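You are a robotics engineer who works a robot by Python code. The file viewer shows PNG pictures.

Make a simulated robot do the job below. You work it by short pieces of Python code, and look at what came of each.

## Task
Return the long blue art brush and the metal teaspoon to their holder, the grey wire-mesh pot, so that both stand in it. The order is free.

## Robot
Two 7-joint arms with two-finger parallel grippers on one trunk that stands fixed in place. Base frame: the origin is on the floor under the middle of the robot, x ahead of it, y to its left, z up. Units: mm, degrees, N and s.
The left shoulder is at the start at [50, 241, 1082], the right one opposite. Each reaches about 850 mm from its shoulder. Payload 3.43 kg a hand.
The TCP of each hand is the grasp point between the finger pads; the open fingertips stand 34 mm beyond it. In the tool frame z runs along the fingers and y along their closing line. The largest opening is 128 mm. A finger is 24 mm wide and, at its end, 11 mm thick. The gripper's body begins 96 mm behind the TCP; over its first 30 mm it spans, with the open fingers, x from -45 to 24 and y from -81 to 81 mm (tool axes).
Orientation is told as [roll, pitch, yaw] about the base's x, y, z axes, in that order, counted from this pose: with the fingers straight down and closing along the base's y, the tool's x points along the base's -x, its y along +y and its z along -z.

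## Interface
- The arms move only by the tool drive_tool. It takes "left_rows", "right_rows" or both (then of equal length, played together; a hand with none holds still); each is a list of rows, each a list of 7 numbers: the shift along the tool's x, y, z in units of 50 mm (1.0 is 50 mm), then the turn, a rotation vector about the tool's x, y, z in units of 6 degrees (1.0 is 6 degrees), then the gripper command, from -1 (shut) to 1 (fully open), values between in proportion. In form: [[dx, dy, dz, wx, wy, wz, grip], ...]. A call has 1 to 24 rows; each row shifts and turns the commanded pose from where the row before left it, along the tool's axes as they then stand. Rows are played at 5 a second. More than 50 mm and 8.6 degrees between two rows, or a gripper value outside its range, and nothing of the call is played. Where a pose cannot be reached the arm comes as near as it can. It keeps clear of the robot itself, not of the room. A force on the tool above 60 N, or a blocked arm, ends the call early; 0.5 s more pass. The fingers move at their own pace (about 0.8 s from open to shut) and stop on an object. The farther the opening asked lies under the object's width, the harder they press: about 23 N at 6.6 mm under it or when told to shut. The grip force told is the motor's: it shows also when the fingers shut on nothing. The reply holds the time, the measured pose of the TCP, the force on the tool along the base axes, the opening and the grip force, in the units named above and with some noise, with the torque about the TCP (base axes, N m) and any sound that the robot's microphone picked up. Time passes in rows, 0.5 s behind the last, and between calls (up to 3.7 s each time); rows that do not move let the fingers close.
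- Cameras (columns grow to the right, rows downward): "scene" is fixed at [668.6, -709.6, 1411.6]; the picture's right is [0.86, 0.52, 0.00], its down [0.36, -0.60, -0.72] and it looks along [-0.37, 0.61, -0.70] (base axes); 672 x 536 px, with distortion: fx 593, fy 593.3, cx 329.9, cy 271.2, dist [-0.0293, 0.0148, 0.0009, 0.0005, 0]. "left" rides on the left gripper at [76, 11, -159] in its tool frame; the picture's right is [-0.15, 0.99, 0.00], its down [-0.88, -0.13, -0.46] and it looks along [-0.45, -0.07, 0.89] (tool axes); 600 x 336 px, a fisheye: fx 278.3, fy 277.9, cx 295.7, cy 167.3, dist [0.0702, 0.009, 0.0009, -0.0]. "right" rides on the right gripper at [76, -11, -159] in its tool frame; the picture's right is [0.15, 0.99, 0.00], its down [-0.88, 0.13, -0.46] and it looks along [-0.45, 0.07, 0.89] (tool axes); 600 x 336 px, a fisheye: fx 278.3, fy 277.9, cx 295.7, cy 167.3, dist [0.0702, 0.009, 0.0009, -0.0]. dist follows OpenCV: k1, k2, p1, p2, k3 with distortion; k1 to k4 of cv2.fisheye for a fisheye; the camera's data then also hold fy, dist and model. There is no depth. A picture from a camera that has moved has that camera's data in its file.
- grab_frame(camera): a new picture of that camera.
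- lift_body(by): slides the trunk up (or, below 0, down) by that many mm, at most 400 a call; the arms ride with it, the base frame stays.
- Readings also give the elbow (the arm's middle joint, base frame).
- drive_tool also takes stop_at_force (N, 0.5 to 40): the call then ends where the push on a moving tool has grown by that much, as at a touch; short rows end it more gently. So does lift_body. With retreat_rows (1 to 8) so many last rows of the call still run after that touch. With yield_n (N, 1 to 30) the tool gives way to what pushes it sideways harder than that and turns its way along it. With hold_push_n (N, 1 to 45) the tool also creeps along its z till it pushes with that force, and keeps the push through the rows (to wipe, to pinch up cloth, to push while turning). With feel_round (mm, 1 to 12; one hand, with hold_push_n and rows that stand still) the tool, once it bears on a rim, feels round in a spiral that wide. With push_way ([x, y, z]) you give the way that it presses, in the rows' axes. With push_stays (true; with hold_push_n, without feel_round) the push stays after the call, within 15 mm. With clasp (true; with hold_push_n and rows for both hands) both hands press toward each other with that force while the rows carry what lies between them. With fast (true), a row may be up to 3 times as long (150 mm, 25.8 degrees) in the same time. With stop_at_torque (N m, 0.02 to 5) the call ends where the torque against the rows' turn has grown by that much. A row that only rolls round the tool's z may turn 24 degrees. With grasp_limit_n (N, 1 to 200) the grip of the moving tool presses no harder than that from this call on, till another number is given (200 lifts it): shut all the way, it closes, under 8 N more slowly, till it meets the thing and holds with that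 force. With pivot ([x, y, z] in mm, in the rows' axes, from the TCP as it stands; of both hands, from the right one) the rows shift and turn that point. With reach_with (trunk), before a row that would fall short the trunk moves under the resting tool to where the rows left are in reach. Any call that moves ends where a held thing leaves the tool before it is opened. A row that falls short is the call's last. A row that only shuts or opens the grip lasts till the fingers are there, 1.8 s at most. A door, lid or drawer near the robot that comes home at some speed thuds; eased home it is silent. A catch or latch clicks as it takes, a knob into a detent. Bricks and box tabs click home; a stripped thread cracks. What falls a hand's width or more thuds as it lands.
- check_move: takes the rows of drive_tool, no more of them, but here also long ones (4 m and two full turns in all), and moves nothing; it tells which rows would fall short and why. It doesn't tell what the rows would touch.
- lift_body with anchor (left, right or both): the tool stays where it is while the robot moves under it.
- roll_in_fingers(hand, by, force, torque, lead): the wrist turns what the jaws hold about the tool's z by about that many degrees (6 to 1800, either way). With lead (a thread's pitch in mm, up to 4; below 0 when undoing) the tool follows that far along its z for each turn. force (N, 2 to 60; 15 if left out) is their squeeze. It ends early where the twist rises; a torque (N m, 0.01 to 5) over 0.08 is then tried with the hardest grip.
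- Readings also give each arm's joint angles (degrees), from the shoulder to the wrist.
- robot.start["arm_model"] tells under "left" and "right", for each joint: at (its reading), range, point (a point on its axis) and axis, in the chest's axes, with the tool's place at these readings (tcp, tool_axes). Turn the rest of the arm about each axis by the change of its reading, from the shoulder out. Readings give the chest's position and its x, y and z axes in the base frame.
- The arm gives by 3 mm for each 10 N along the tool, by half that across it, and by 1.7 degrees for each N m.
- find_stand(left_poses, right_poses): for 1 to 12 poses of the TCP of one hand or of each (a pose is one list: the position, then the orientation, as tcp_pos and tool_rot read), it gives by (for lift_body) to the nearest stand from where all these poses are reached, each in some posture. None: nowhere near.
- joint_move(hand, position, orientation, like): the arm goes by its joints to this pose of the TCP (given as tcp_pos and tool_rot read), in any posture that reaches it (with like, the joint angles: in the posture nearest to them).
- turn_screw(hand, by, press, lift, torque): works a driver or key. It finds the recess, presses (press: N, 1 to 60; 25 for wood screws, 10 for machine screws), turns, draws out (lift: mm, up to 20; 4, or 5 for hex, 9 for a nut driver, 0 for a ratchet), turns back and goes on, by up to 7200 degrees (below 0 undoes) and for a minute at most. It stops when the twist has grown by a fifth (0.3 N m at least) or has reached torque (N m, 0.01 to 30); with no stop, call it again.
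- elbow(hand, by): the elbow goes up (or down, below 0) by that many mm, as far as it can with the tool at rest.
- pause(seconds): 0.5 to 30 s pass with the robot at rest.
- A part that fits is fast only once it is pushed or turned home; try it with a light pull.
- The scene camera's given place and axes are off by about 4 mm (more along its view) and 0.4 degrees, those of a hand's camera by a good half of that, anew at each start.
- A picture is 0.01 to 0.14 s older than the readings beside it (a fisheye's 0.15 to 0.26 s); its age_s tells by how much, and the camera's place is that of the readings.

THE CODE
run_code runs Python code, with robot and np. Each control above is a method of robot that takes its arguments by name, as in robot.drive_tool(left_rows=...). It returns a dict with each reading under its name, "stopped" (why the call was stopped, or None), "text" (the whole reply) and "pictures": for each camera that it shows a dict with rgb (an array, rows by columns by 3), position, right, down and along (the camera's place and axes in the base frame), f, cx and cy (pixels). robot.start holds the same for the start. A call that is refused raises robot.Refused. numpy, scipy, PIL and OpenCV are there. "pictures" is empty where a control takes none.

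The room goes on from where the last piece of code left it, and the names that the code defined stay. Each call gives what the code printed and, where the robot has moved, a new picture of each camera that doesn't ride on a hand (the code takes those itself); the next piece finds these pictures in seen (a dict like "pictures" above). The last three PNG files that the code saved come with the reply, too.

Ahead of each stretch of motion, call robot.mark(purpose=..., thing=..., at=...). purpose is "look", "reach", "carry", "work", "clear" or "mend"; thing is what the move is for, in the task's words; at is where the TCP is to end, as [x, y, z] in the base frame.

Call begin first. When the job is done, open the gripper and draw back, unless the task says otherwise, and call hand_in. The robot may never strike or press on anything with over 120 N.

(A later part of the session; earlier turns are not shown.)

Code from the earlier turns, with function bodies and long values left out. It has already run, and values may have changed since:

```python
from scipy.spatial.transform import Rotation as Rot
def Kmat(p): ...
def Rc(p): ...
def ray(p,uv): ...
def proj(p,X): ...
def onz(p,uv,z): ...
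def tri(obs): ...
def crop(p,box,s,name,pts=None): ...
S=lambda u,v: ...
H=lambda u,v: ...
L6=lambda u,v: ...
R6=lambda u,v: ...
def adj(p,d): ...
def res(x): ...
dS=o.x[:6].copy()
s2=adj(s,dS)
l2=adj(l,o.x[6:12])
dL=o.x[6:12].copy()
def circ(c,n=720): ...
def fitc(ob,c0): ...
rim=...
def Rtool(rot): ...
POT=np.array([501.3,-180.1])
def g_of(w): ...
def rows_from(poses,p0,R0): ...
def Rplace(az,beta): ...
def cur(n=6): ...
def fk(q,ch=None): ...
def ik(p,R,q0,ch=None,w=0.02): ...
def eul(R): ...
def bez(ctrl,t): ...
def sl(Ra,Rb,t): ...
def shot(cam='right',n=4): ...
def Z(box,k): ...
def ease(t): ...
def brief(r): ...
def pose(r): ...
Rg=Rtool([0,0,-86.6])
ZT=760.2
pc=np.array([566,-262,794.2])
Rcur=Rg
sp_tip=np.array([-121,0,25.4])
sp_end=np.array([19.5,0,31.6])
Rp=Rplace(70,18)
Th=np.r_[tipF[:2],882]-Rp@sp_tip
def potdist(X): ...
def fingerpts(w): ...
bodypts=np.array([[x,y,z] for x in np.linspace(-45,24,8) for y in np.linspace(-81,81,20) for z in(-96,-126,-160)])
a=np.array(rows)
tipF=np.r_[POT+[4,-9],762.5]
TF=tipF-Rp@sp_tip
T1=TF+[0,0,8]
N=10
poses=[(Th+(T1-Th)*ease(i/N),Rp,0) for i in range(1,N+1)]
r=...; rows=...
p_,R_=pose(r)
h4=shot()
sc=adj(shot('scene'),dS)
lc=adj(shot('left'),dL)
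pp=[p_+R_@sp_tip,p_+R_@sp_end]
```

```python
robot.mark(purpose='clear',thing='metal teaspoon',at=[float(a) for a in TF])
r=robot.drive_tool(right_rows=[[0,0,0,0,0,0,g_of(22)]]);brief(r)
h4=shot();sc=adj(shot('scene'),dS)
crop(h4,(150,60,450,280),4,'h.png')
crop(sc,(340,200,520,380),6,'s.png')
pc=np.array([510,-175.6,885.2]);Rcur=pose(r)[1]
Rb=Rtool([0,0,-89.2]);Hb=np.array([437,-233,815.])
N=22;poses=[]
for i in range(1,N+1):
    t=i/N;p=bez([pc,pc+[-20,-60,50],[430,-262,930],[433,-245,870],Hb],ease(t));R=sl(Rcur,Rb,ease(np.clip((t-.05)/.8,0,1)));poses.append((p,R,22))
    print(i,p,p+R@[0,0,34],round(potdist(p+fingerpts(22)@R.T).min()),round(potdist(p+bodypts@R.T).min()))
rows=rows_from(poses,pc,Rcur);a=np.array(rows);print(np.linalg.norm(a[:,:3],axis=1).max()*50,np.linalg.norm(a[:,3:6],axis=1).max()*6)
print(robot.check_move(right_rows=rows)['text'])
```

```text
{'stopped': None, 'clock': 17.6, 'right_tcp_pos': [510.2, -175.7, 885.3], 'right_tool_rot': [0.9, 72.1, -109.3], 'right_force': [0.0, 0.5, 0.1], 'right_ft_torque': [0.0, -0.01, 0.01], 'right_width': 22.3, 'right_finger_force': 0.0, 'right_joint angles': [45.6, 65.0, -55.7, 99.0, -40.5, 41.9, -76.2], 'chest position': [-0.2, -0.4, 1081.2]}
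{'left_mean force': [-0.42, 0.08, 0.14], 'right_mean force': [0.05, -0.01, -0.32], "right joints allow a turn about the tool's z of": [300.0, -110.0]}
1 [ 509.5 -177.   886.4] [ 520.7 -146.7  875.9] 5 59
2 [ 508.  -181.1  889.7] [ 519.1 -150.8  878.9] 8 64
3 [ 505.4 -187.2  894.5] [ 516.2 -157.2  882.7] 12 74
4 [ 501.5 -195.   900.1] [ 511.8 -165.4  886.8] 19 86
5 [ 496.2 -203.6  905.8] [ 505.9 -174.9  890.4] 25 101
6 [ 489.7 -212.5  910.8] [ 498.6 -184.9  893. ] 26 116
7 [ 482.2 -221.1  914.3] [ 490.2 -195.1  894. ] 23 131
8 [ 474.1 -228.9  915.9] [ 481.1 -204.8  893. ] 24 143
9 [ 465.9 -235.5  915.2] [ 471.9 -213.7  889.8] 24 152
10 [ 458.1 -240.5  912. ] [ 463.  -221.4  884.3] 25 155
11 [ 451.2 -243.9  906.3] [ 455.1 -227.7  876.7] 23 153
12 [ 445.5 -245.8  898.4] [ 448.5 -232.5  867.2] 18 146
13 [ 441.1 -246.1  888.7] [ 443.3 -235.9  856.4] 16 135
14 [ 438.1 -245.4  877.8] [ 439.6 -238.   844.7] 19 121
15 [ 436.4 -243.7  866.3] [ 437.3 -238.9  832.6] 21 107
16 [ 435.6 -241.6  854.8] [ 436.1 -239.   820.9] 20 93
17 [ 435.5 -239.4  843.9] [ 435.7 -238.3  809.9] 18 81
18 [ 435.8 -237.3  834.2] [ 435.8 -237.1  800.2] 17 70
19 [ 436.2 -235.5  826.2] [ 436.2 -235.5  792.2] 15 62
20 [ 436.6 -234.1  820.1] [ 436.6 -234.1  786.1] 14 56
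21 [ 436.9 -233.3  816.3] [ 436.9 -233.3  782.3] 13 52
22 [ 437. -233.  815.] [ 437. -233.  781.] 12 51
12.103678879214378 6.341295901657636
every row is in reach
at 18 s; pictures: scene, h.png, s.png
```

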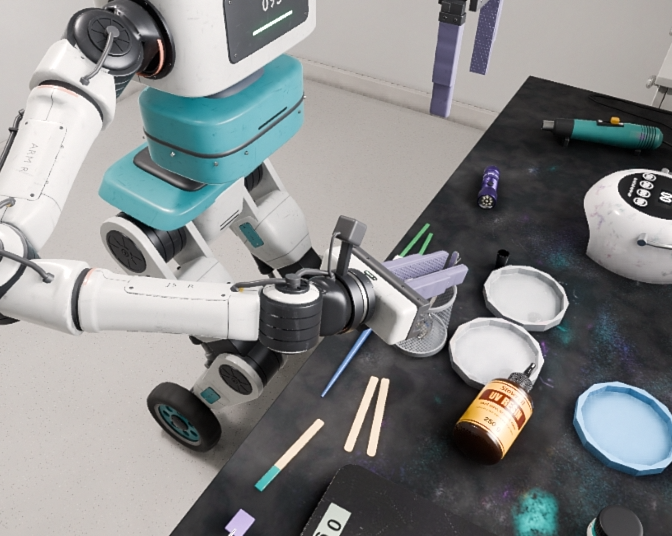

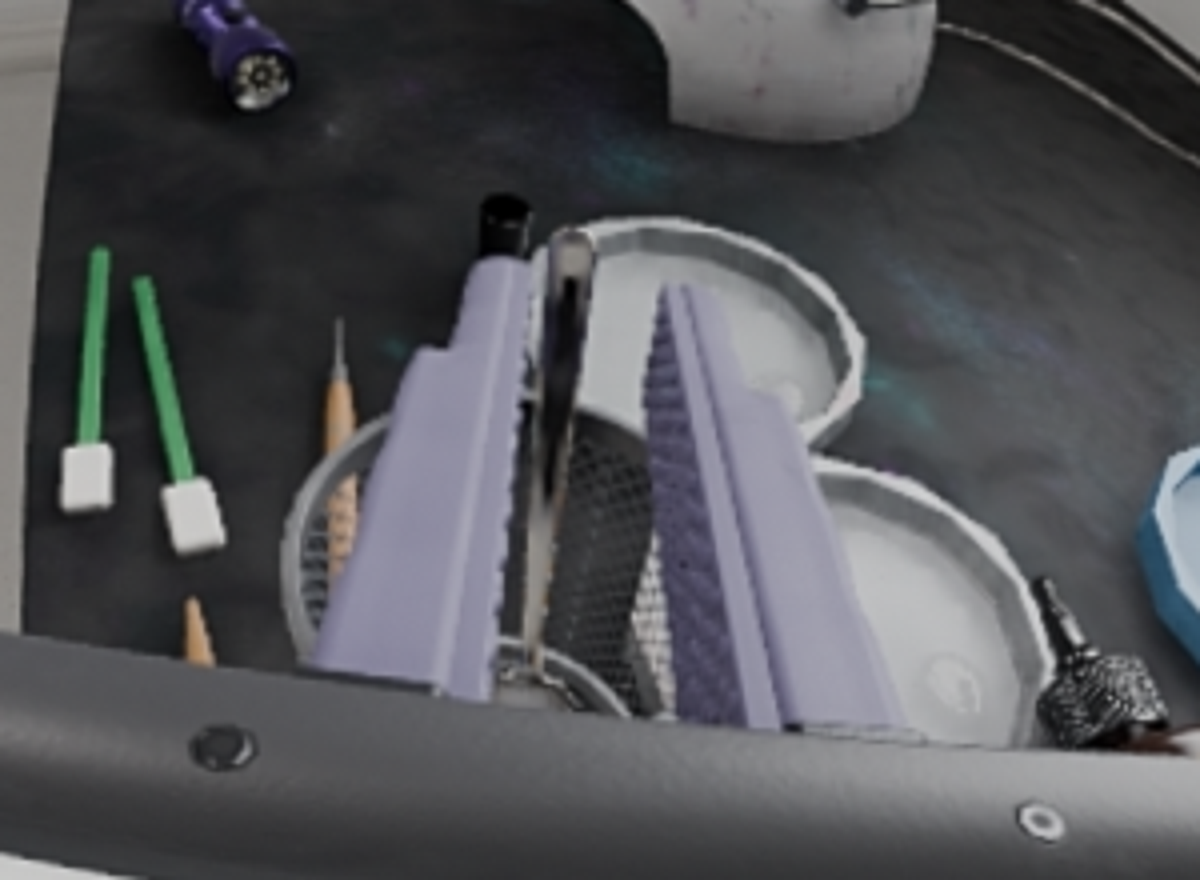

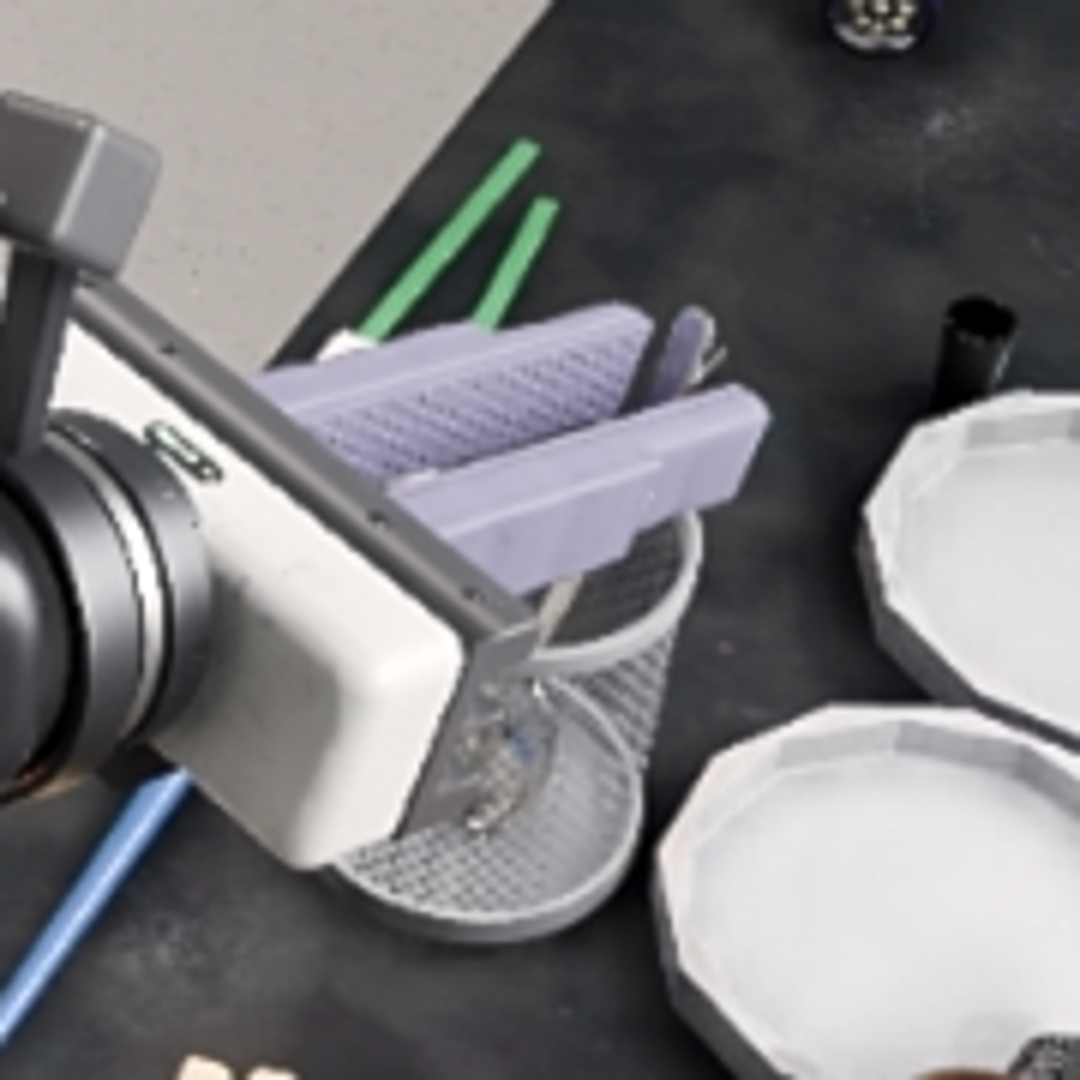

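```python
N=19;poses=[]
for i in range(1,N+1):
    t=i/N;p=bez([pc,pc+[-20,-60,50],[430,-262,930],[433,-245,870],Hb],ease(t));R=sl(Rcur,Rb,ease(np.clip((t-.05)/.8,0,1)));poses.append((p,R,22))
rows=rows_from(poses,pc,Rcur)
robot.mark(purpose='reach',thing='long blue art brush',at=[439,-227,795])
r=robot.drive_tool(right_rows=rows);brief(r)
h5=shot();sc=adj(shot('scene'),dS);lc=adj(shot('left'),dL)
crop(h5,(200,0,520,260),4,'h.png',proj(h5,[[439,-227,765.5],[438.5,-180,766],[441,-313,764],[441.3,-340,763.5]]))
crop(sc,(340,200,520,380),6,'s.png')
crop(lc,(100,80,260,210),6,'l.png')
```

```text
{'stopped': None, 'clock': 21.7, 'right_tcp_pos': [437.4, -233.1, 815.5], 'right_tool_rot': [-0.2, -0.3, -89.3], 'right_force': [-0.4, -0.1, 0.7], 'right_ft_torque': [0.04, -0.01, 0.0], 'right_width': 22.3, 'right_finger_force': 0.1, 'right_joint angles': [75.5, 51.0, -77.3, 108.5, -98.2, 94.5, -34.4], 'chest position': [-0.8, 0.1, 1082.1]}
{"right joints allow a turn about the tool's z of": [210.0, -130.0]}
at 22 s; pictures: scene, h.png, s.png, l.png
```

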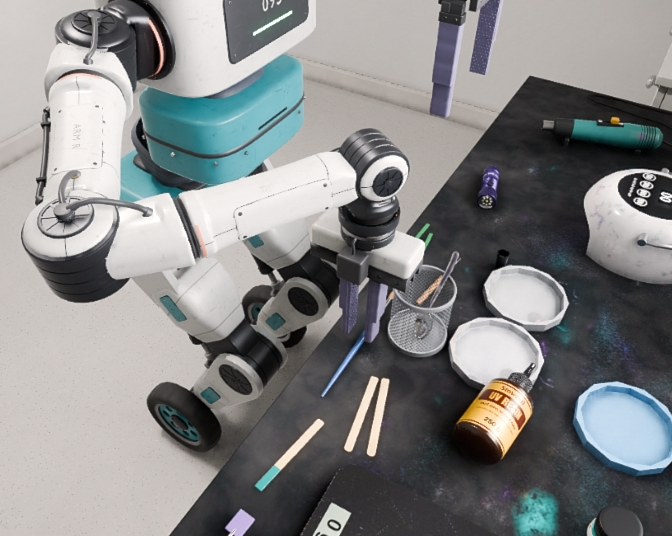

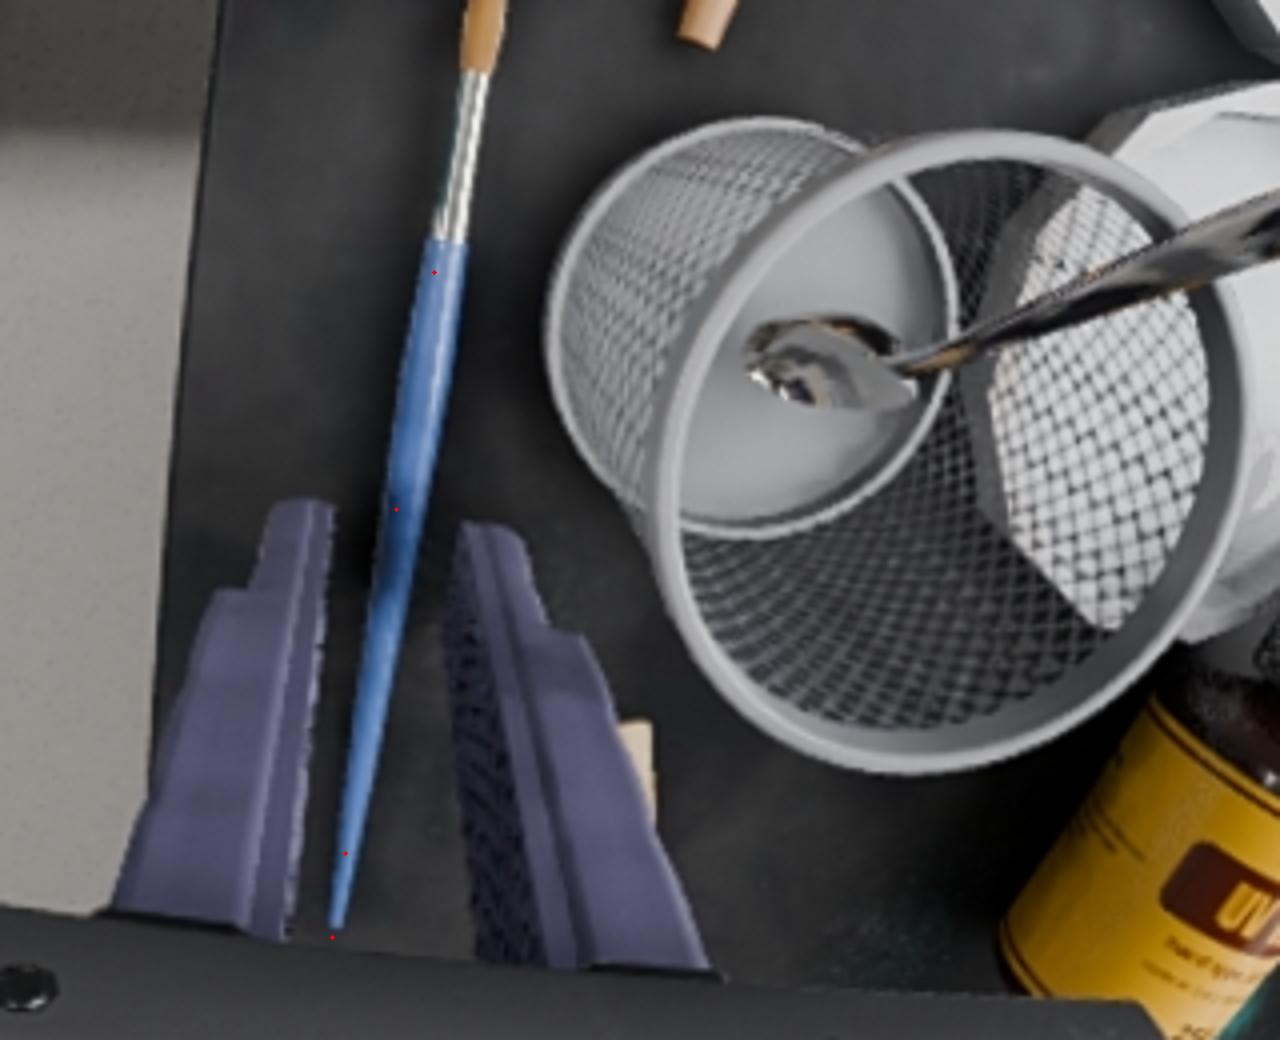

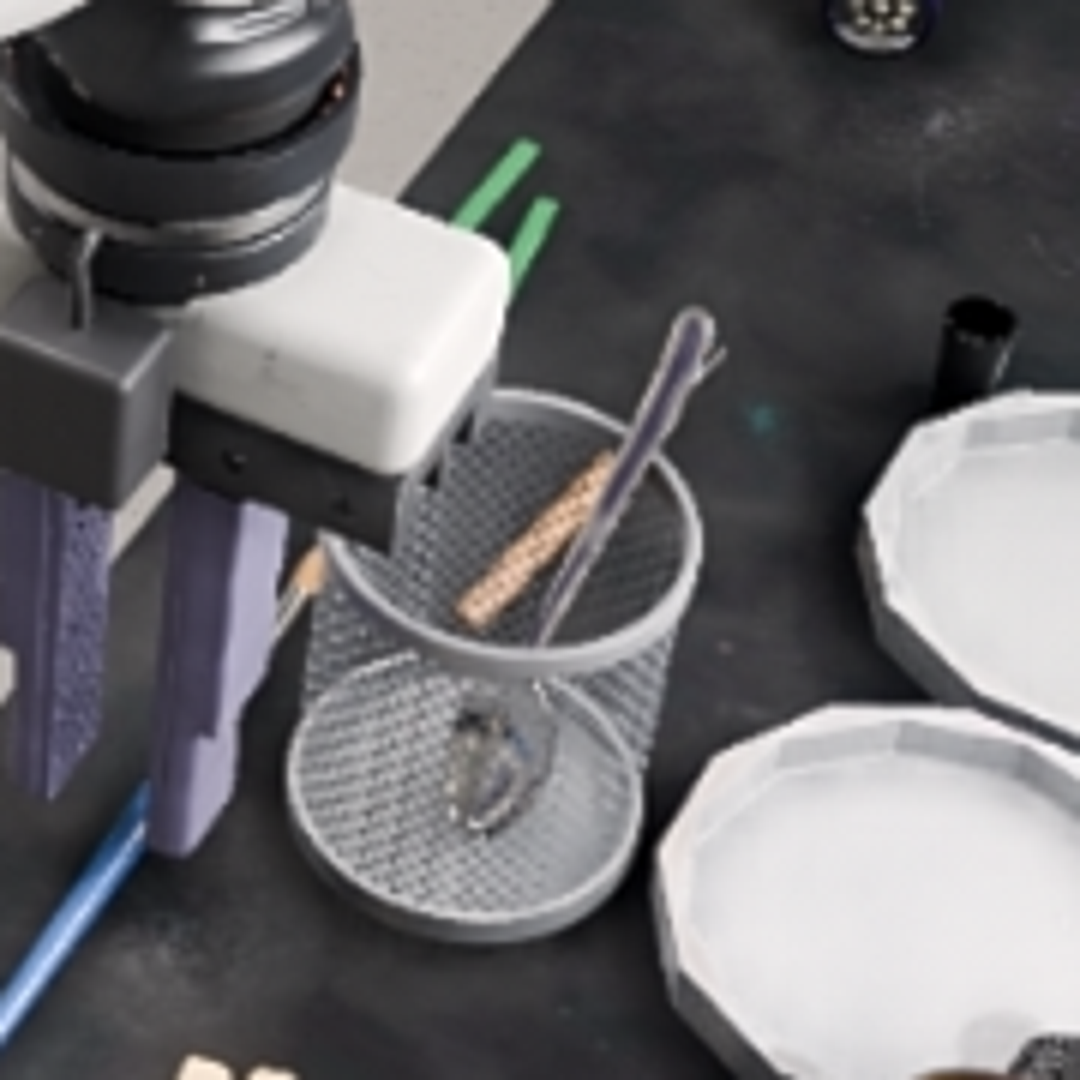

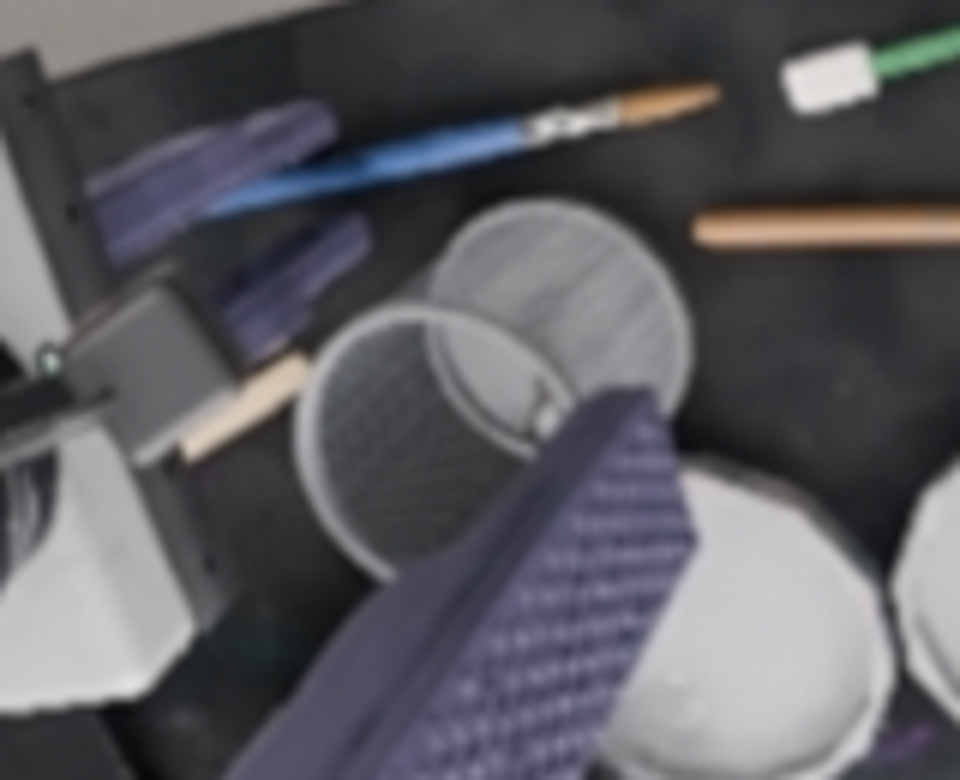

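```python
A=Z((200,0),4);B=Z((340,200),6)
for a,b,z in[((427,240),(467,244),766.5),((400,370),(456,377),766),((384,505),(429,510),765.5),((356,690),(386,694),764.5),((329,925),(343,927),762.5)]:
    x,y=onz(h5,A(*a),z),onz(h5,A(*b),z);print((x+y)/2,round(np.linalg.norm(x-y),1))
print('end',tri([(h5,A(336,930)),(s2,S(168,786))]),'ferr',tri([(h5,A(447,241)),(s2,S(405,443))]))
rim2,e=fitc([(s2,[S(*a) for a in[(458,340),(485,287),(560,263),(640,280),(700,345),(685,405),(600,441),(520,424),(473,383)]]),(h5,[A(*a) for a in[(664,480),(700,320),(810,200),(980,143),(1130,190),(1245,400),(1200,600),(1060,720),(910,758),(750,700)]])],rim);print(rim2,e)
sT=onz(sc,B(478,833),762.5);sN=tri([(h5,A(895,365)),(sc,B(525,680))]);sE=onz(sc,B(697,308),893);print(sT,sN,sE,onz(h5,A(1210,250),859))
# finger thickness
p_,R_=pose(r)
for a in[(333,505),(278,500),(218,590),(580,632),(160,770),(115,905),(708,965),(565,965),(290,930)]:
    o_,d_=ray(h5,A(*a));ot=R_.T@(o_-p_);dt=R_.T@d_;print(a,ot+dt*(12-ot[0])/dt[0])
```

```text
[ 439.8 -174.   766.5] 7.3
[ 440.6 -199.1  766. ] 10.7
[ 441.  -226.4  765.5] 9.0
[ 440.5 -269.2  764.5] 6.5
[ 442.  -337.1  762.5] 3.5
end (array([ 441.3, -338.8,  762.5]), [0.9, 0.9]) ferr (array([ 439.9, -173.4,  769.6]), [0.4, 0.4])
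[ 501.2 -179.8  856.7   39.6] 1.7274770488706963
[ 508.3 -186.6  762.5] (array([ 510.2, -175.3,  806.7]), [0.7, 0.7]) [ 520.3 -133.6  893. ] [ 520.5 -146.1  859. ]
(333, 505) [ 12.  -10.6  30.3]
(278, 500) [ 12.  -20.4  29. ]
(218, 590) [ 12.  -25.3 -13.8]
(580, 632) [ 12.   28.1 -11.4]
(160, 770) [ 12.  -25.  -61.9]
(115, 905) [ 12.  -25.1 -84.3]
(708, 965) [ 12.   29.2 -83.8]
(565, 965) [ 12.   15.1 -85.4]
(290, 930) [ 12.   -9.5 -84.6]
at 22 s; pictures: none, as the robot has not moved
```

```python
from scipy.spatial import cKDTree
from scipy.optimize import differential_evolution
sT=np.array([507,-187.3,762.5]);sE=np.array([519.5,-135,893]);sN=np.array([510.3,-175,806.5])
ax=(sN-sT)/np.linalg.norm(sN-sT);lat=np.cross(ax,[0,0,1]);lat/=np.linalg.norm(lat);back=np.cross(ax,lat);back*=np.sign(back[1])
SP=[]
for a in np.linspace(-1,1,25):
    for b in np.linspace(-1,1,15):
        q=1-a*a-b*b
        if q>=-.02:SP.append((sT+sN)/2+ax*23*a+lat*15*b+back*9*max(q,0))
for t in np.linspace(0,1,60):
    for b in(-1,0,1):SP.append(sN+(sE-sN)*t+lat*b*(2.5+3*t))
SP=np.array(SP);tree=cKDTree(SP)
yg=-226.;Lg=338.8+yg
bs=np.linspace(0,226,80);BR=np.c_[bs-Lg,0*bs,33-bs*0.027];brad=np.interp(bs,[0,70,112,140,165,226],[1.8,3.3,4.6,5.4,3.7,3])
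def Rpl(az,be,ro):return Rplace(az,be)@Rot.from_euler('z',ro,degrees=True).as_matrix()
FP=fingerpts(18)
def ev(x):
    R=Rpl(*x[:3]);T=np.r_[POT+x[3:5],763.]-R@BR[0]
    b=T+BR@R.T;f=T+FP@R.T
    d=R@(BR[-1]-BR[0]);u=d[:2]/np.linalg.norm(d[:2]);v=u[0]*x[4]-u[1]*x[3]
    return T,R,dict(b_sp=(tree.query(b)[0]-brad).min(),b_pot=(potdist(b)-brad).min(),b_rim=(potdist(b)-brad)[25:].min(),f_sp=tree.query(f)[0].min(),f_pot=potdist(f).min(),v=v,lean=np.degrees(np.arccos(d[2]/np.linalg.norm(d))))
for azr,w in[((60,100),0.1),((60,115),0.1),((60,130),0.1),((60,115),0.3)]:
    def cost(x):
        m=ev(x)[2];return -min(m['b_sp'],m['b_pot'],m['f_sp'],m['f_pot'],6)+w*abs(m['v'])+.15*m['b_rim']+.02*abs(x[2])
    o=differential_evolution(cost,[azr,(5,32),(-20,20),(-33,33),(-33,33)],seed=1,maxiter=40,popsize=12,polish=False)
    print(o.x,{k:round(float(v),1) for k,v in ev(o.x)[2].items()})
crop(h5,(300,0,600,220),4,'h.png',proj(h5,SP[::2]))
print(potdist(np.array([440.3,yg,795.5])+fingerpts(22)@Rb.T).min())
```

```text
[ 94.6   9.6   0.1   1.9 -29.9] {'b_sp': 21.0, 'b_pot': 5.9, 'b_rim': 14.4, 'f_sp': 36.8, 'f_pot': 5.9, 'v': 0.2, 'lean': 8.1}
[ 65.5  27.2   0.1 -10.8 -24. ] {'b_sp': 6.1, 'b_pot': 9.6, 'b_rim': 11.9, 'f_sp': 7.6, 'f_pot': 6.4, 'v': -0.2, 'lean': 25.7}
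[ 67.5  26.2   0.5  -9.7 -21.5] {'b_sp': 6.0, 'b_pot': 11.5, 'b_rim': 11.5, 'f_sp': 8.1, 'f_pot': 6.1, 'v': 0.3, 'lean': 24.6}
[ 69.1  26.3   0.5  -9.2 -22.5] {'b_sp': 6.4, 'b_pot': 11.6, 'b_rim': 11.9, 'f_sp': 8.0, 'f_pot': 6.4, 'v': 0.1, 'lean': 24.8}
5.16932668518124
at 22 s; pictures: h.png
```

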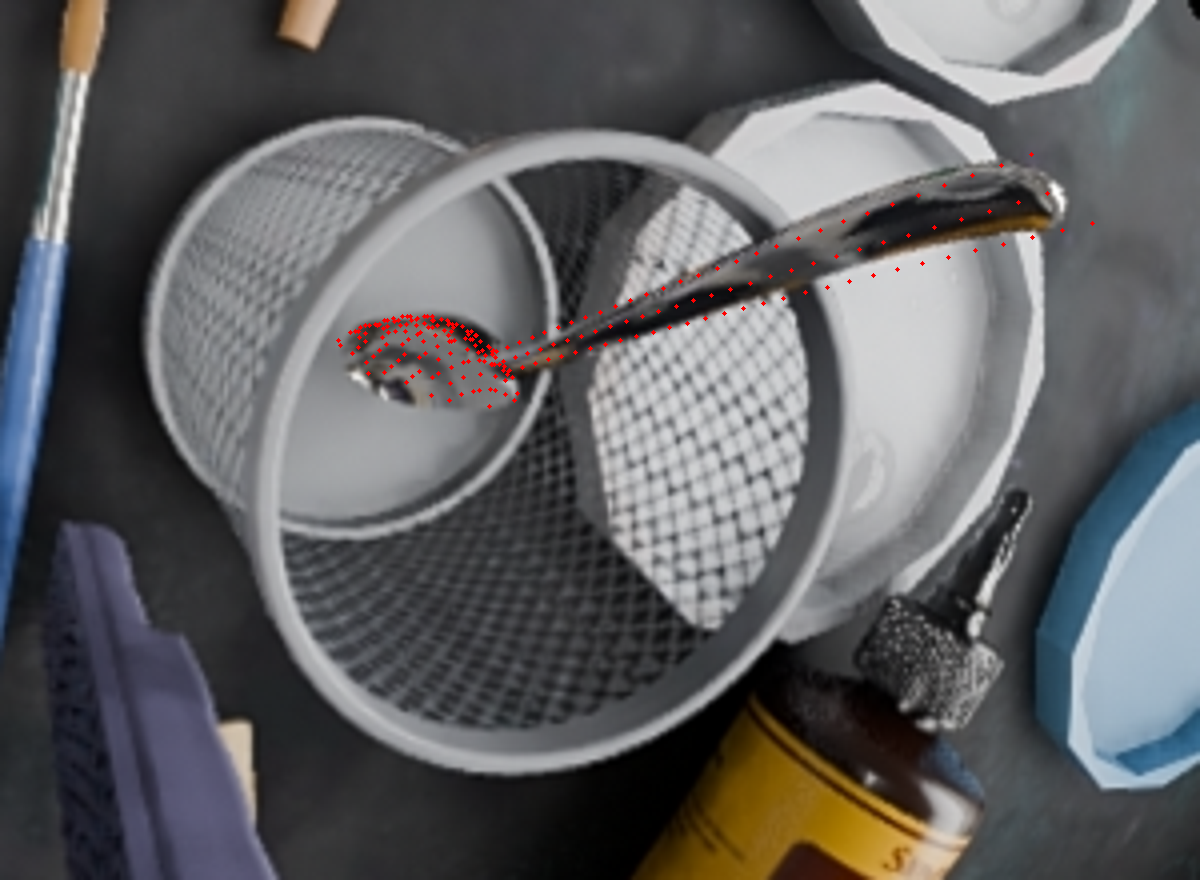

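```python
for x in[(90,26,0,-8,-22),(90,27,0,-8,-26),(85,27,0,-9,-25),(95,26,0,-5,-24),(100,26,0,-2,-26),(80,27,0,-11,-23)]:
    print(x,{k:round(float(v),1) for k,v in ev(np.array(x,float))[2].items()})
Gb=np.array([440.2,-227,795.3]);pc=np.array([437.3,-233.1,815.3]);Rb2=Rtool([0,0,-89.4])
N=4
poses=[(bez([pc,[440.2,-227,806],Gb],ease(i/N)),sl(Rb,Rb2,i/N),22) for i in range(1,N+1)]+[(Gb,Rb2,0)]
r=robot.drive_tool(right_rows=rows_from(poses,pc,Rb));brief(r)
h6=shot();crop(h6,(200,0,520,260),4,'h.png')
```

```text
(90, 26, 0, -8, -22) {'b_sp': 9.6, 'b_pot': 9.2, 'b_rim': 9.2, 'f_sp': 3.7, 'f_pot': -0.1, 'v': 8.0, 'lean': 24.5}
(90, 27, 0, -8, -26) {'b_sp': 12.2, 'b_pot': 8.7, 'b_rim': 10.8, 'f_sp': 5.4, 'f_pot': 1.2, 'v': 8.0, 'lean': 25.5}
(85, 27, 0, -9, -25) {'b_sp': 11.1, 'b_pot': 9.3, 'b_rim': 10.9, 'f_sp': 5.1, 'f_pot': 1.9, 'v': 6.8, 'lean': 25.5}
(95, 26, 0, -5, -24) {'b_sp': 10.8, 'b_pot': 10.8, 'b_rim': 10.8, 'f_sp': 4.5, 'f_pot': 1.5, 'v': 7.1, 'lean': 24.5}
(100, 26, 0, -2, -26) {'b_sp': 12.3, 'b_pot': 9.8, 'b_rim': 12.5, 'f_sp': 5.3, 'f_pot': 3.1, 'v': 6.5, 'lean': 24.5}
(80, 27, 0, -11, -23) {'b_sp': 9.7, 'b_pot': 9.9, 'b_rim': 9.9, 'f_sp': 4.8, 'f_pot': 1.2, 'v': 6.8, 'lean': 25.5}
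{'stopped': None, 'clock': 23.5, 'right_tcp_pos': [440.0, -226.5, 797.1], 'right_tool_rot': [-0.2, -0.3, -89.3], 'right_force': [0.3, 0.1, -0.5], 'right_ft_torque': [0.02, 0.0, 0.0], 'right_width': 7.4, 'right_finger_force': 22.9, 'right_joint angles': [73.7, 49.6, -78.4, 107.1, -100.3, 92.5, -34.4], 'chest position': [-0.8, 0.1, 1082.1]}
{"right joints allow a turn about the tool's z of": [210.0, -140.0]}
at 24 s; pictures: scene, h.png
```

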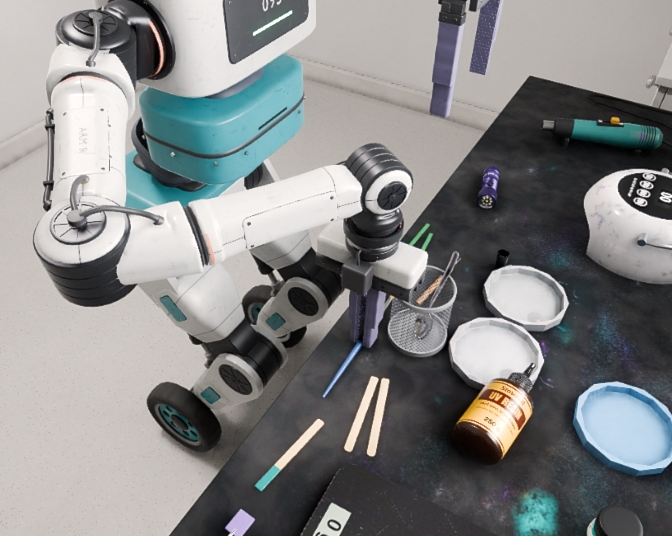

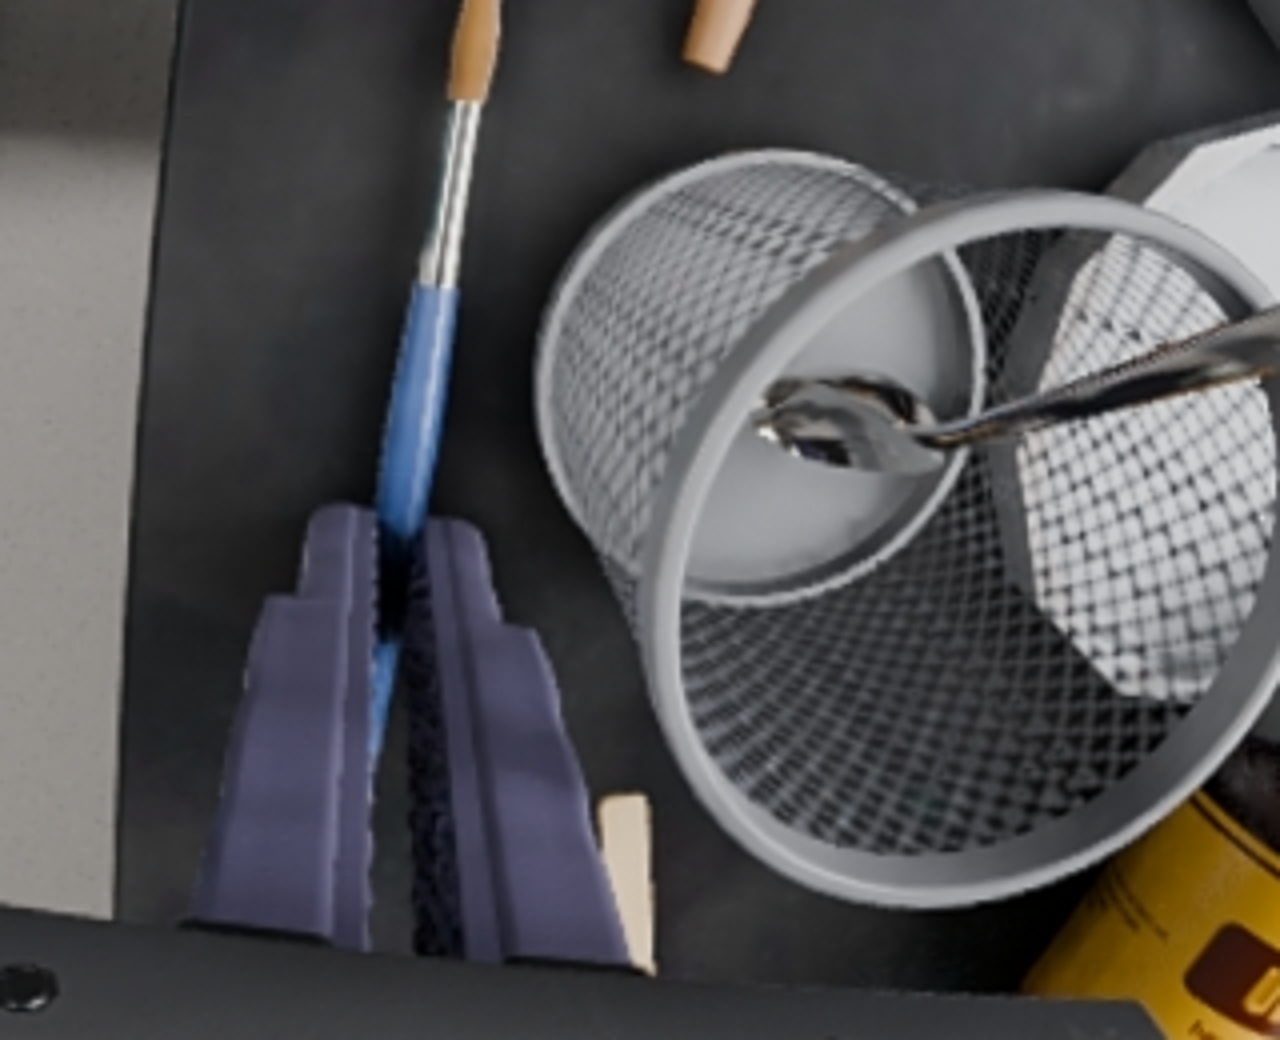

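```python
print(h6['position']-h5['position'])
Lg=112.;BR=np.c_[bs-Lg,0*bs,33.5-bs*0.027];FP=fingerpts(16)
for x in[(95,25,0,-2,-27),(95,25,0,-3,-26),(90,25,0,-4,-26),(90,24,0,-4,-25),(100,25,0,0,-26),(100,26,0,0,-28)]:
    print(x,{k:round(float(v),1) for k,v in ev(np.array(x,float))[2].items()})
TFb,Rpb,m=ev(np.array([95,25,0,-2,-27.]))
pc=np.array([440.1,-226.7,796.2]);Rcur=pose(r)[1]
Thb=np.r_[POT+[-2,-17],880]-Rpb@BR[0]
N=20;poses=[]
for i in range(1,N+1):
    t=i/N;p=bez([pc,pc+[-5,0,130],[450,-230,Thb[2]+18],Thb],ease(t));R=sl(Rcur,Rpb,ease(np.clip((t-.15)/.85,0,1)));poses.append((p,R,0))
    b=p+BR@R.T
    print(i,p,b[0],b[-1],round((potdist(b)-brad).min()),round(tree.query(b)[0].min()),round(potdist(p+fingerpts(9)@R.T).min()))
rows=rows_from(poses,pc,Rcur);a=np.array(rows);print(np.linalg.norm(a[:,:3],axis=1).max()*50,np.linalg.norm(a[:,3:6],axis=1).max()*6)
print(robot.check_move(right_rows=rows_from(poses+[(TFb,Rpb,0)],pc,Rcur))['text'])
```

```text
[  1.5   6.1 -19.1]
(95, 25, 0, -2, -27) {'b_sp': 13.5, 'b_pot': 8.8, 'b_rim': 16.2, 'f_sp': 8.7, 'f_pot': 8.0, 'v': 4.3, 'lean': 23.5}
(95, 25, 0, -3, -26) {'b_sp': 12.7, 'b_pot': 9.7, 'b_rim': 15.1, 'f_sp': 7.9, 'f_pot': 6.6, 'v': 5.3, 'lean': 23.5}
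(90, 25, 0, -4, -26) {'b_sp': 12.6, 'b_pot': 9.6, 'b_rim': 15.6, 'f_sp': 8.6, 'f_pot': 7.8, 'v': 4.0, 'lean': 23.5}
(90, 24, 0, -4, -25) {'b_sp': 12.4, 'b_pot': 10.6, 'b_rim': 16.7, 'f_sp': 9.4, 'f_pot': 8.4, 'v': 4.0, 'lean': 22.5}
(100, 25, 0, 0, -26) {'b_sp': 12.7, 'b_pot': 9.9, 'b_rim': 15.2, 'f_sp': 7.2, 'f_pot': 7.2, 'v': 4.5, 'lean': 23.5}
(100, 26, 0, 0, -28) {'b_sp': 13.8, 'b_pot': 7.9, 'b_rim': 14.9, 'f_sp': 7.3, 'f_pot': 7.0, 'v': 4.9, 'lean': 24.5}
1 [ 440.  -226.7  799. ] [ 441.2 -338.9  766.1] [ 438.5 -112.9  771. ] 15 56 10
2 [ 439.7 -226.7  807. ] [ 441.  -338.9  774.1] [ 438.2 -112.9  779. ] 15 55 11
3 [ 439.4 -226.7  819.4] [ 440.7 -338.9  786.5] [ 437.9 -112.9  791.4] 16 56 11
4 [ 439.2 -226.7  835.3] [ 440.5 -338.5  801.1] [ 437.6 -112.6  808.6] 16 59 11
5 [ 439.3 -226.7  853.8] [ 440.7 -337.3  816. ] [ 437.4 -111.8  830.8] 16 66 11
6 [ 439.8 -226.6  873.9] [ 441.5 -335.2  830.6] [ 437.6 -110.6  856.7] 15 73 13
7 [ 440.9 -226.2  894.5] [ 442.8 -331.7  844.2] [ 438.2 -109.4  885. ] 18 74 12
8 [ 442.8 -225.5  914.9] [ 445.  -326.7  856.5] [ 439.6 -108.3  914.5] 32 75 26
9 [ 445.5 -224.2  934.1] [ 447.9 -319.9  867.1] [ 441.7 -107.4  944. ] 47 81 43
10 [ 449.2 -222.1  951.4] [ 451.8 -311.1  875.6] [ 444.8 -106.8  972.4] 58 91 57
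11 [ 453.7 -219.3  966.3] [ 456.4 -300.2  882. ] [ 448.8 -106.6  998.5] 65 99 71
12 [ 459.  -215.5  978.2] [ 461.7 -287.6  886.2] [ 453.7 -106.7 1021.6] 65 104 83
13 [ 464.9 -210.9  987.2] [ 467.6 -273.6  888.5] [ 459.3 -107.  1041.1] 59 104 94
14 [ 471.3 -205.6  993.2] [ 473.8 -258.6  889. ] [ 465.3 -107.3 1056.8] 49 100 101
15 [ 477.8 -199.9  996.6] [ 480.1 -243.5  888.2] [ 471.6 -107.5 1068.6] 36 93 106
16 [ 484.  -194.1  997.9] [ 486.1 -229.1  886.4] [ 477.7 -107.6 1076.9] 27 83 109
17 [ 489.5 -188.7  997.8] [ 491.3 -216.4  884.2] [ 483.1 -107.7 1082.3] 23 73 111
18 [ 493.9 -184.3  996.9] [ 495.5 -206.2  882.1] [ 487.5 -107.6 1085.4] 24 63 111
19 [ 496.8 -181.3  996. ] [ 498.3 -199.5  880.6] [ 490.4 -107.5 1086.9] 27 56 111
20 [ 497.8 -180.2  995.7] [ 499.3 -197.1  880. ] [ 491.5 -107.5 1087.4] 28 53 111
20.726974408039787 5.765574359408156
every row is in reach
at 24 s; pictures: scene
```

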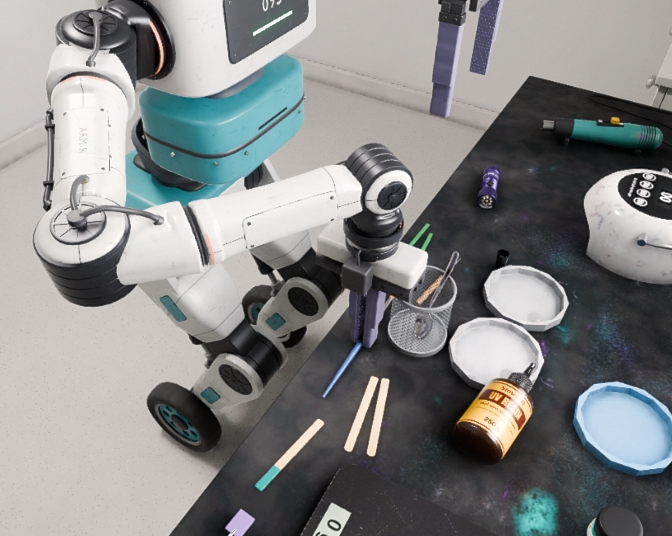

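```python
robot.mark(purpose='carry',thing='long blue art brush',at=[float(a) for a in TFb])
r=robot.drive_tool(right_rows=rows);brief(r)
p_,R_=pose(r)
h7=shot();sc=adj(shot('scene'),dS);lc=adj(shot('left'),dL)
pp=p_+BR[[0,20,58,79]]@R_.T
crop(h7,(200,0,520,260),4,'h.png',proj(h7,pp))
crop(sc,(340,80,560,380),4,'s.png',proj(sc,pp))
crop(lc,(0,80,260,300),4,'l.png',proj(lc,pp))
```

```text
{'stopped': 'stopped in row 9 (right hand): the held thing left the tool; the commanded pose is now the measured one', 'clock': 25.6, 'right_tcp_pos': [441.7, -225.5, 921.5], 'right_tool_rot': [-0.3, 15.3, -88.6], 'right_force': [-0.6, 0.3, -0.7], 'right_ft_torque': [0.02, 0.02, 0.02], 'right_width': 0.0, 'right_finger_force': 16.3, 'right_joint angles': [80.6, 55.6, -65.2, 104.9, -80.1, 96.6, -41.2], 'chest position': [-0.8, 0.1, 1082.1]}
{"right joints allow a turn about the tool's z of": [210.0, -130.0], 'stopped in row 9 (right hand)': 'the held thing left the tool; the commanded pose is now the measured one'}
at 26 s; pictures: scene, h.png, s.png, l.png
```

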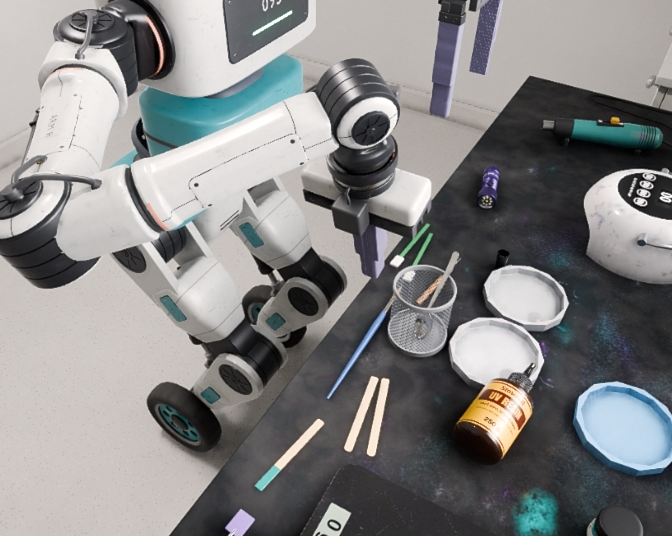

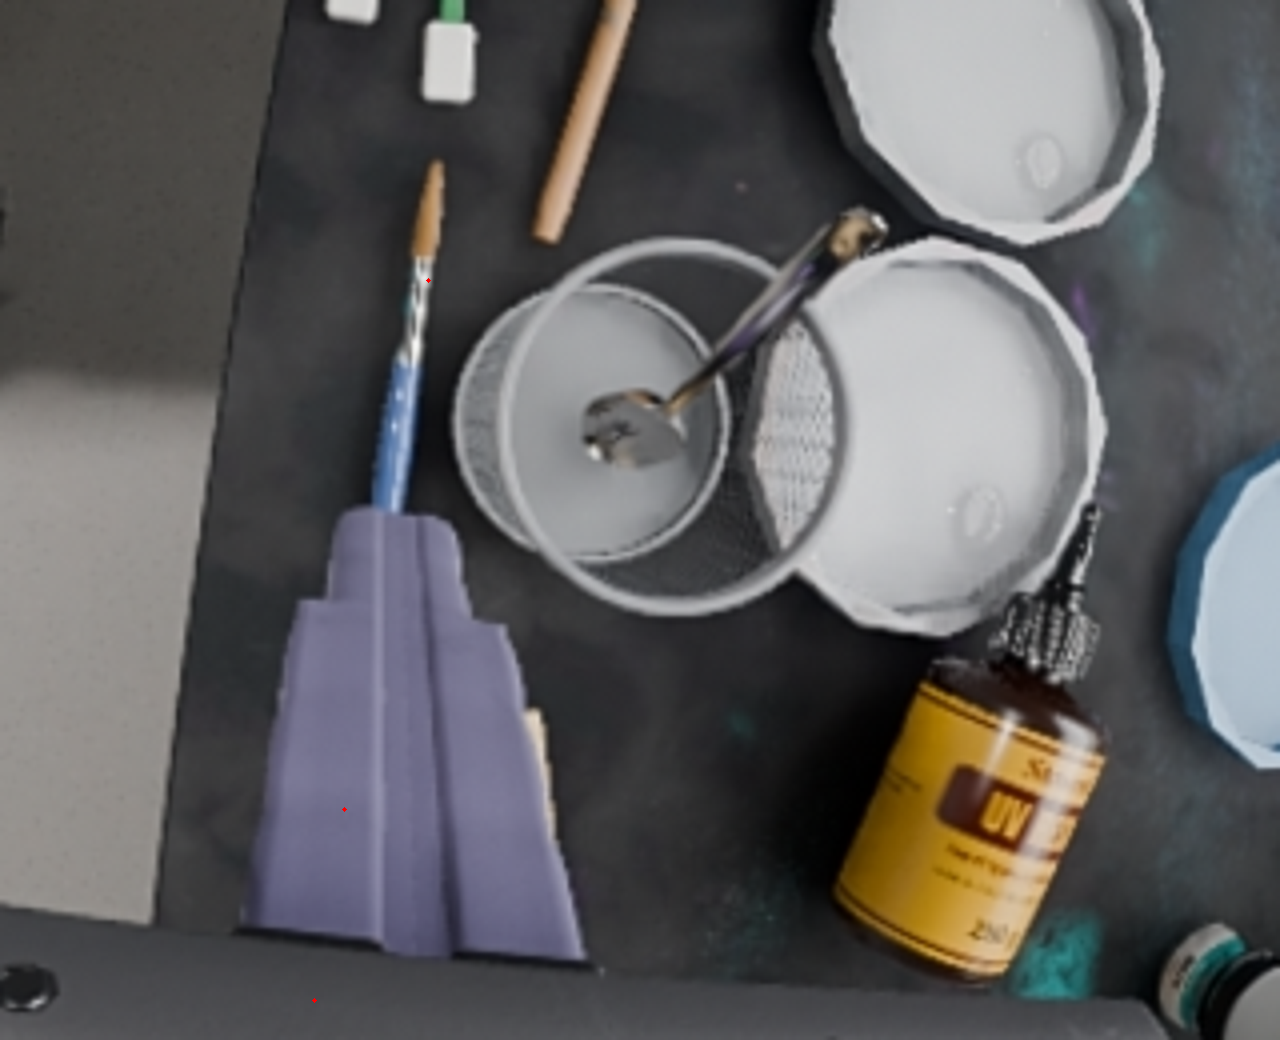

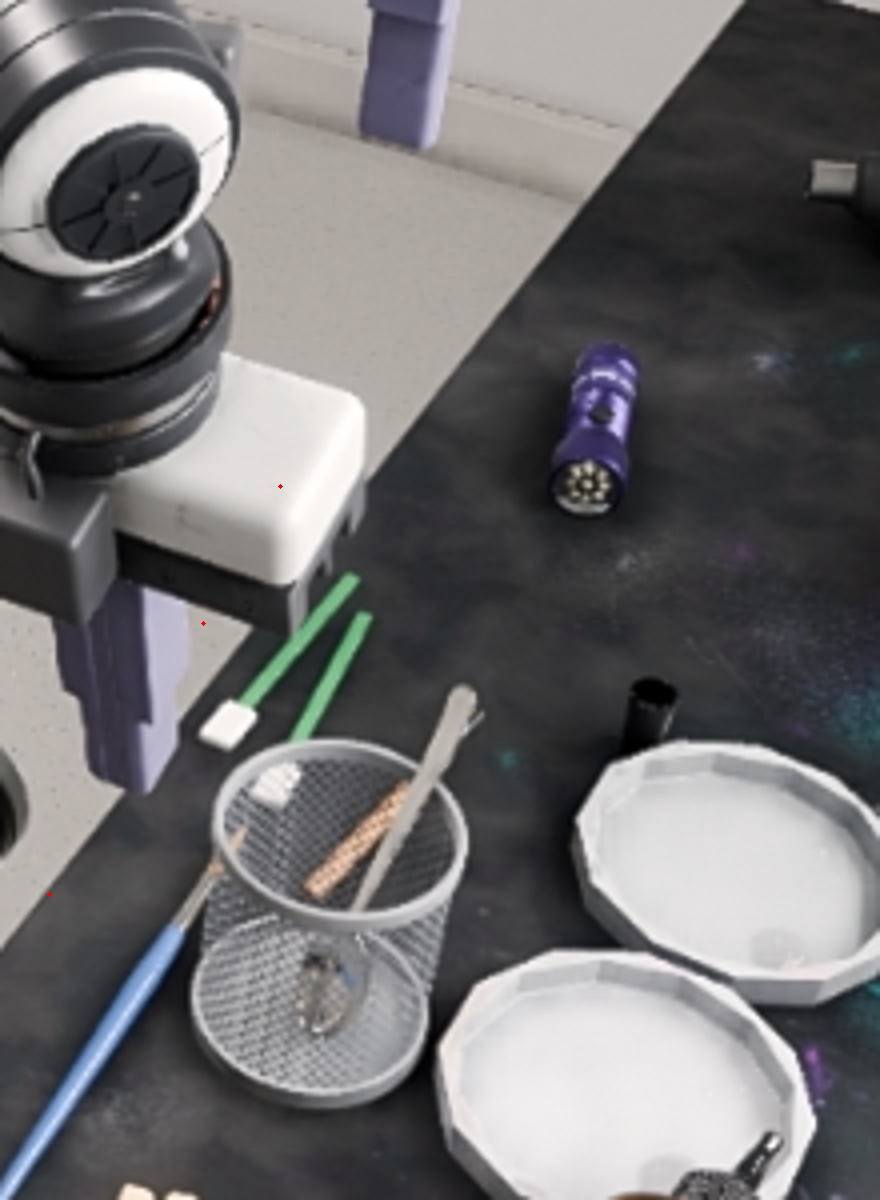

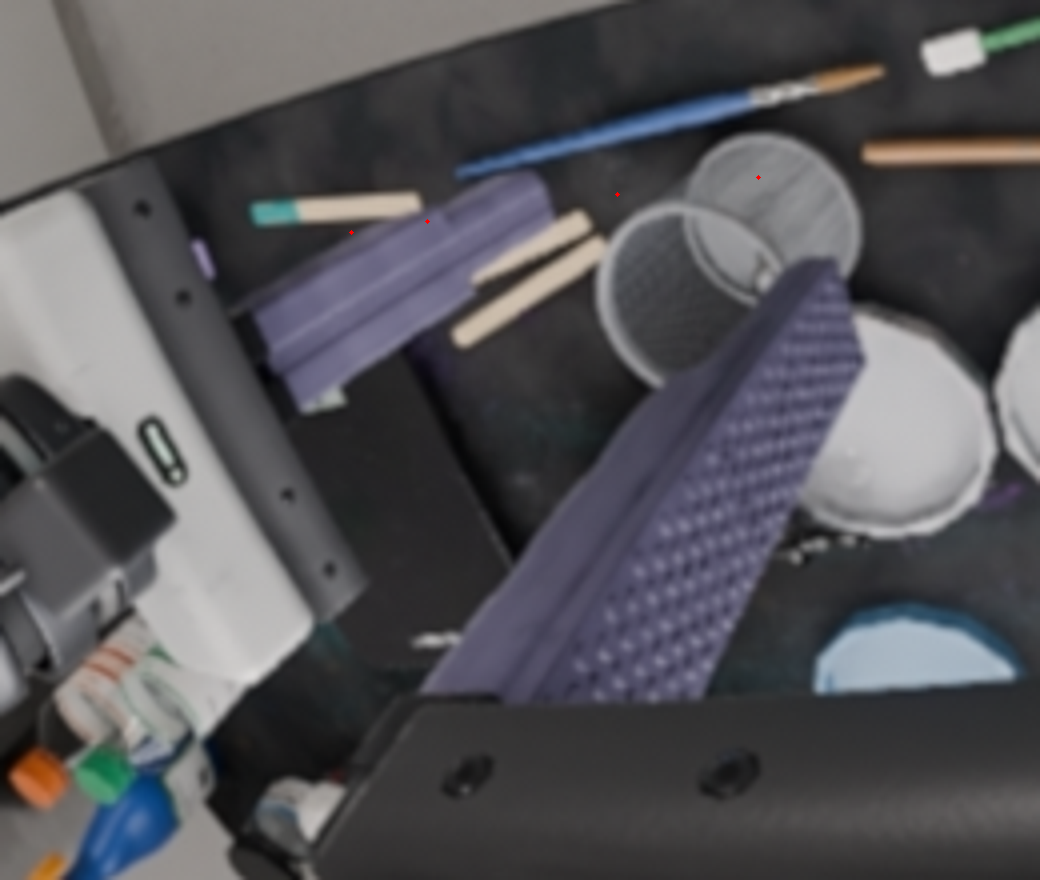

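```python
A=Z((200,0),4);B=Z((340,80),4);C=Z((0,80),4)
print('tip',tri([(h7,A(437,160)),(sc,B(246,826)),(lc,C(885,71))]))
print('ferr',tri([(h7,A(407,364)),(sc,B(178,926)),(lc,C(753,99))]))
print(onz(h7,A(390,500),765.5),onz(h7,A(398,440),765.5))
print('end',onz(lc,C(456,175),762.5),onz(l2,L6(133,298),762.5))
crop(sc,(310,280,410,410),8,'s.png')
crop(s2,(310,280,410,410),8,'s0.png')
crop(sc,(345,235,400,290),16,'f.png',proj(sc,p_+np.array([[x,y,34] for x in(-12,12) for y in(-11,0,11)])@R_.T))
```

```text
tip (array([ 443.1, -110.5,  767.8]), [1.7, 1.1, 0.9])
ferr (array([ 444.4, -171.1,  769.1]), [1.1, 0.5, 0.9])
[ 446.6 -210.3  765.5] [ 446.  -192.3  765.5]
end [ 449.8 -340.   762.5] [ 441.1 -340.9  762.5]
at 26 s; pictures: s.png, s0.png, f.png
```

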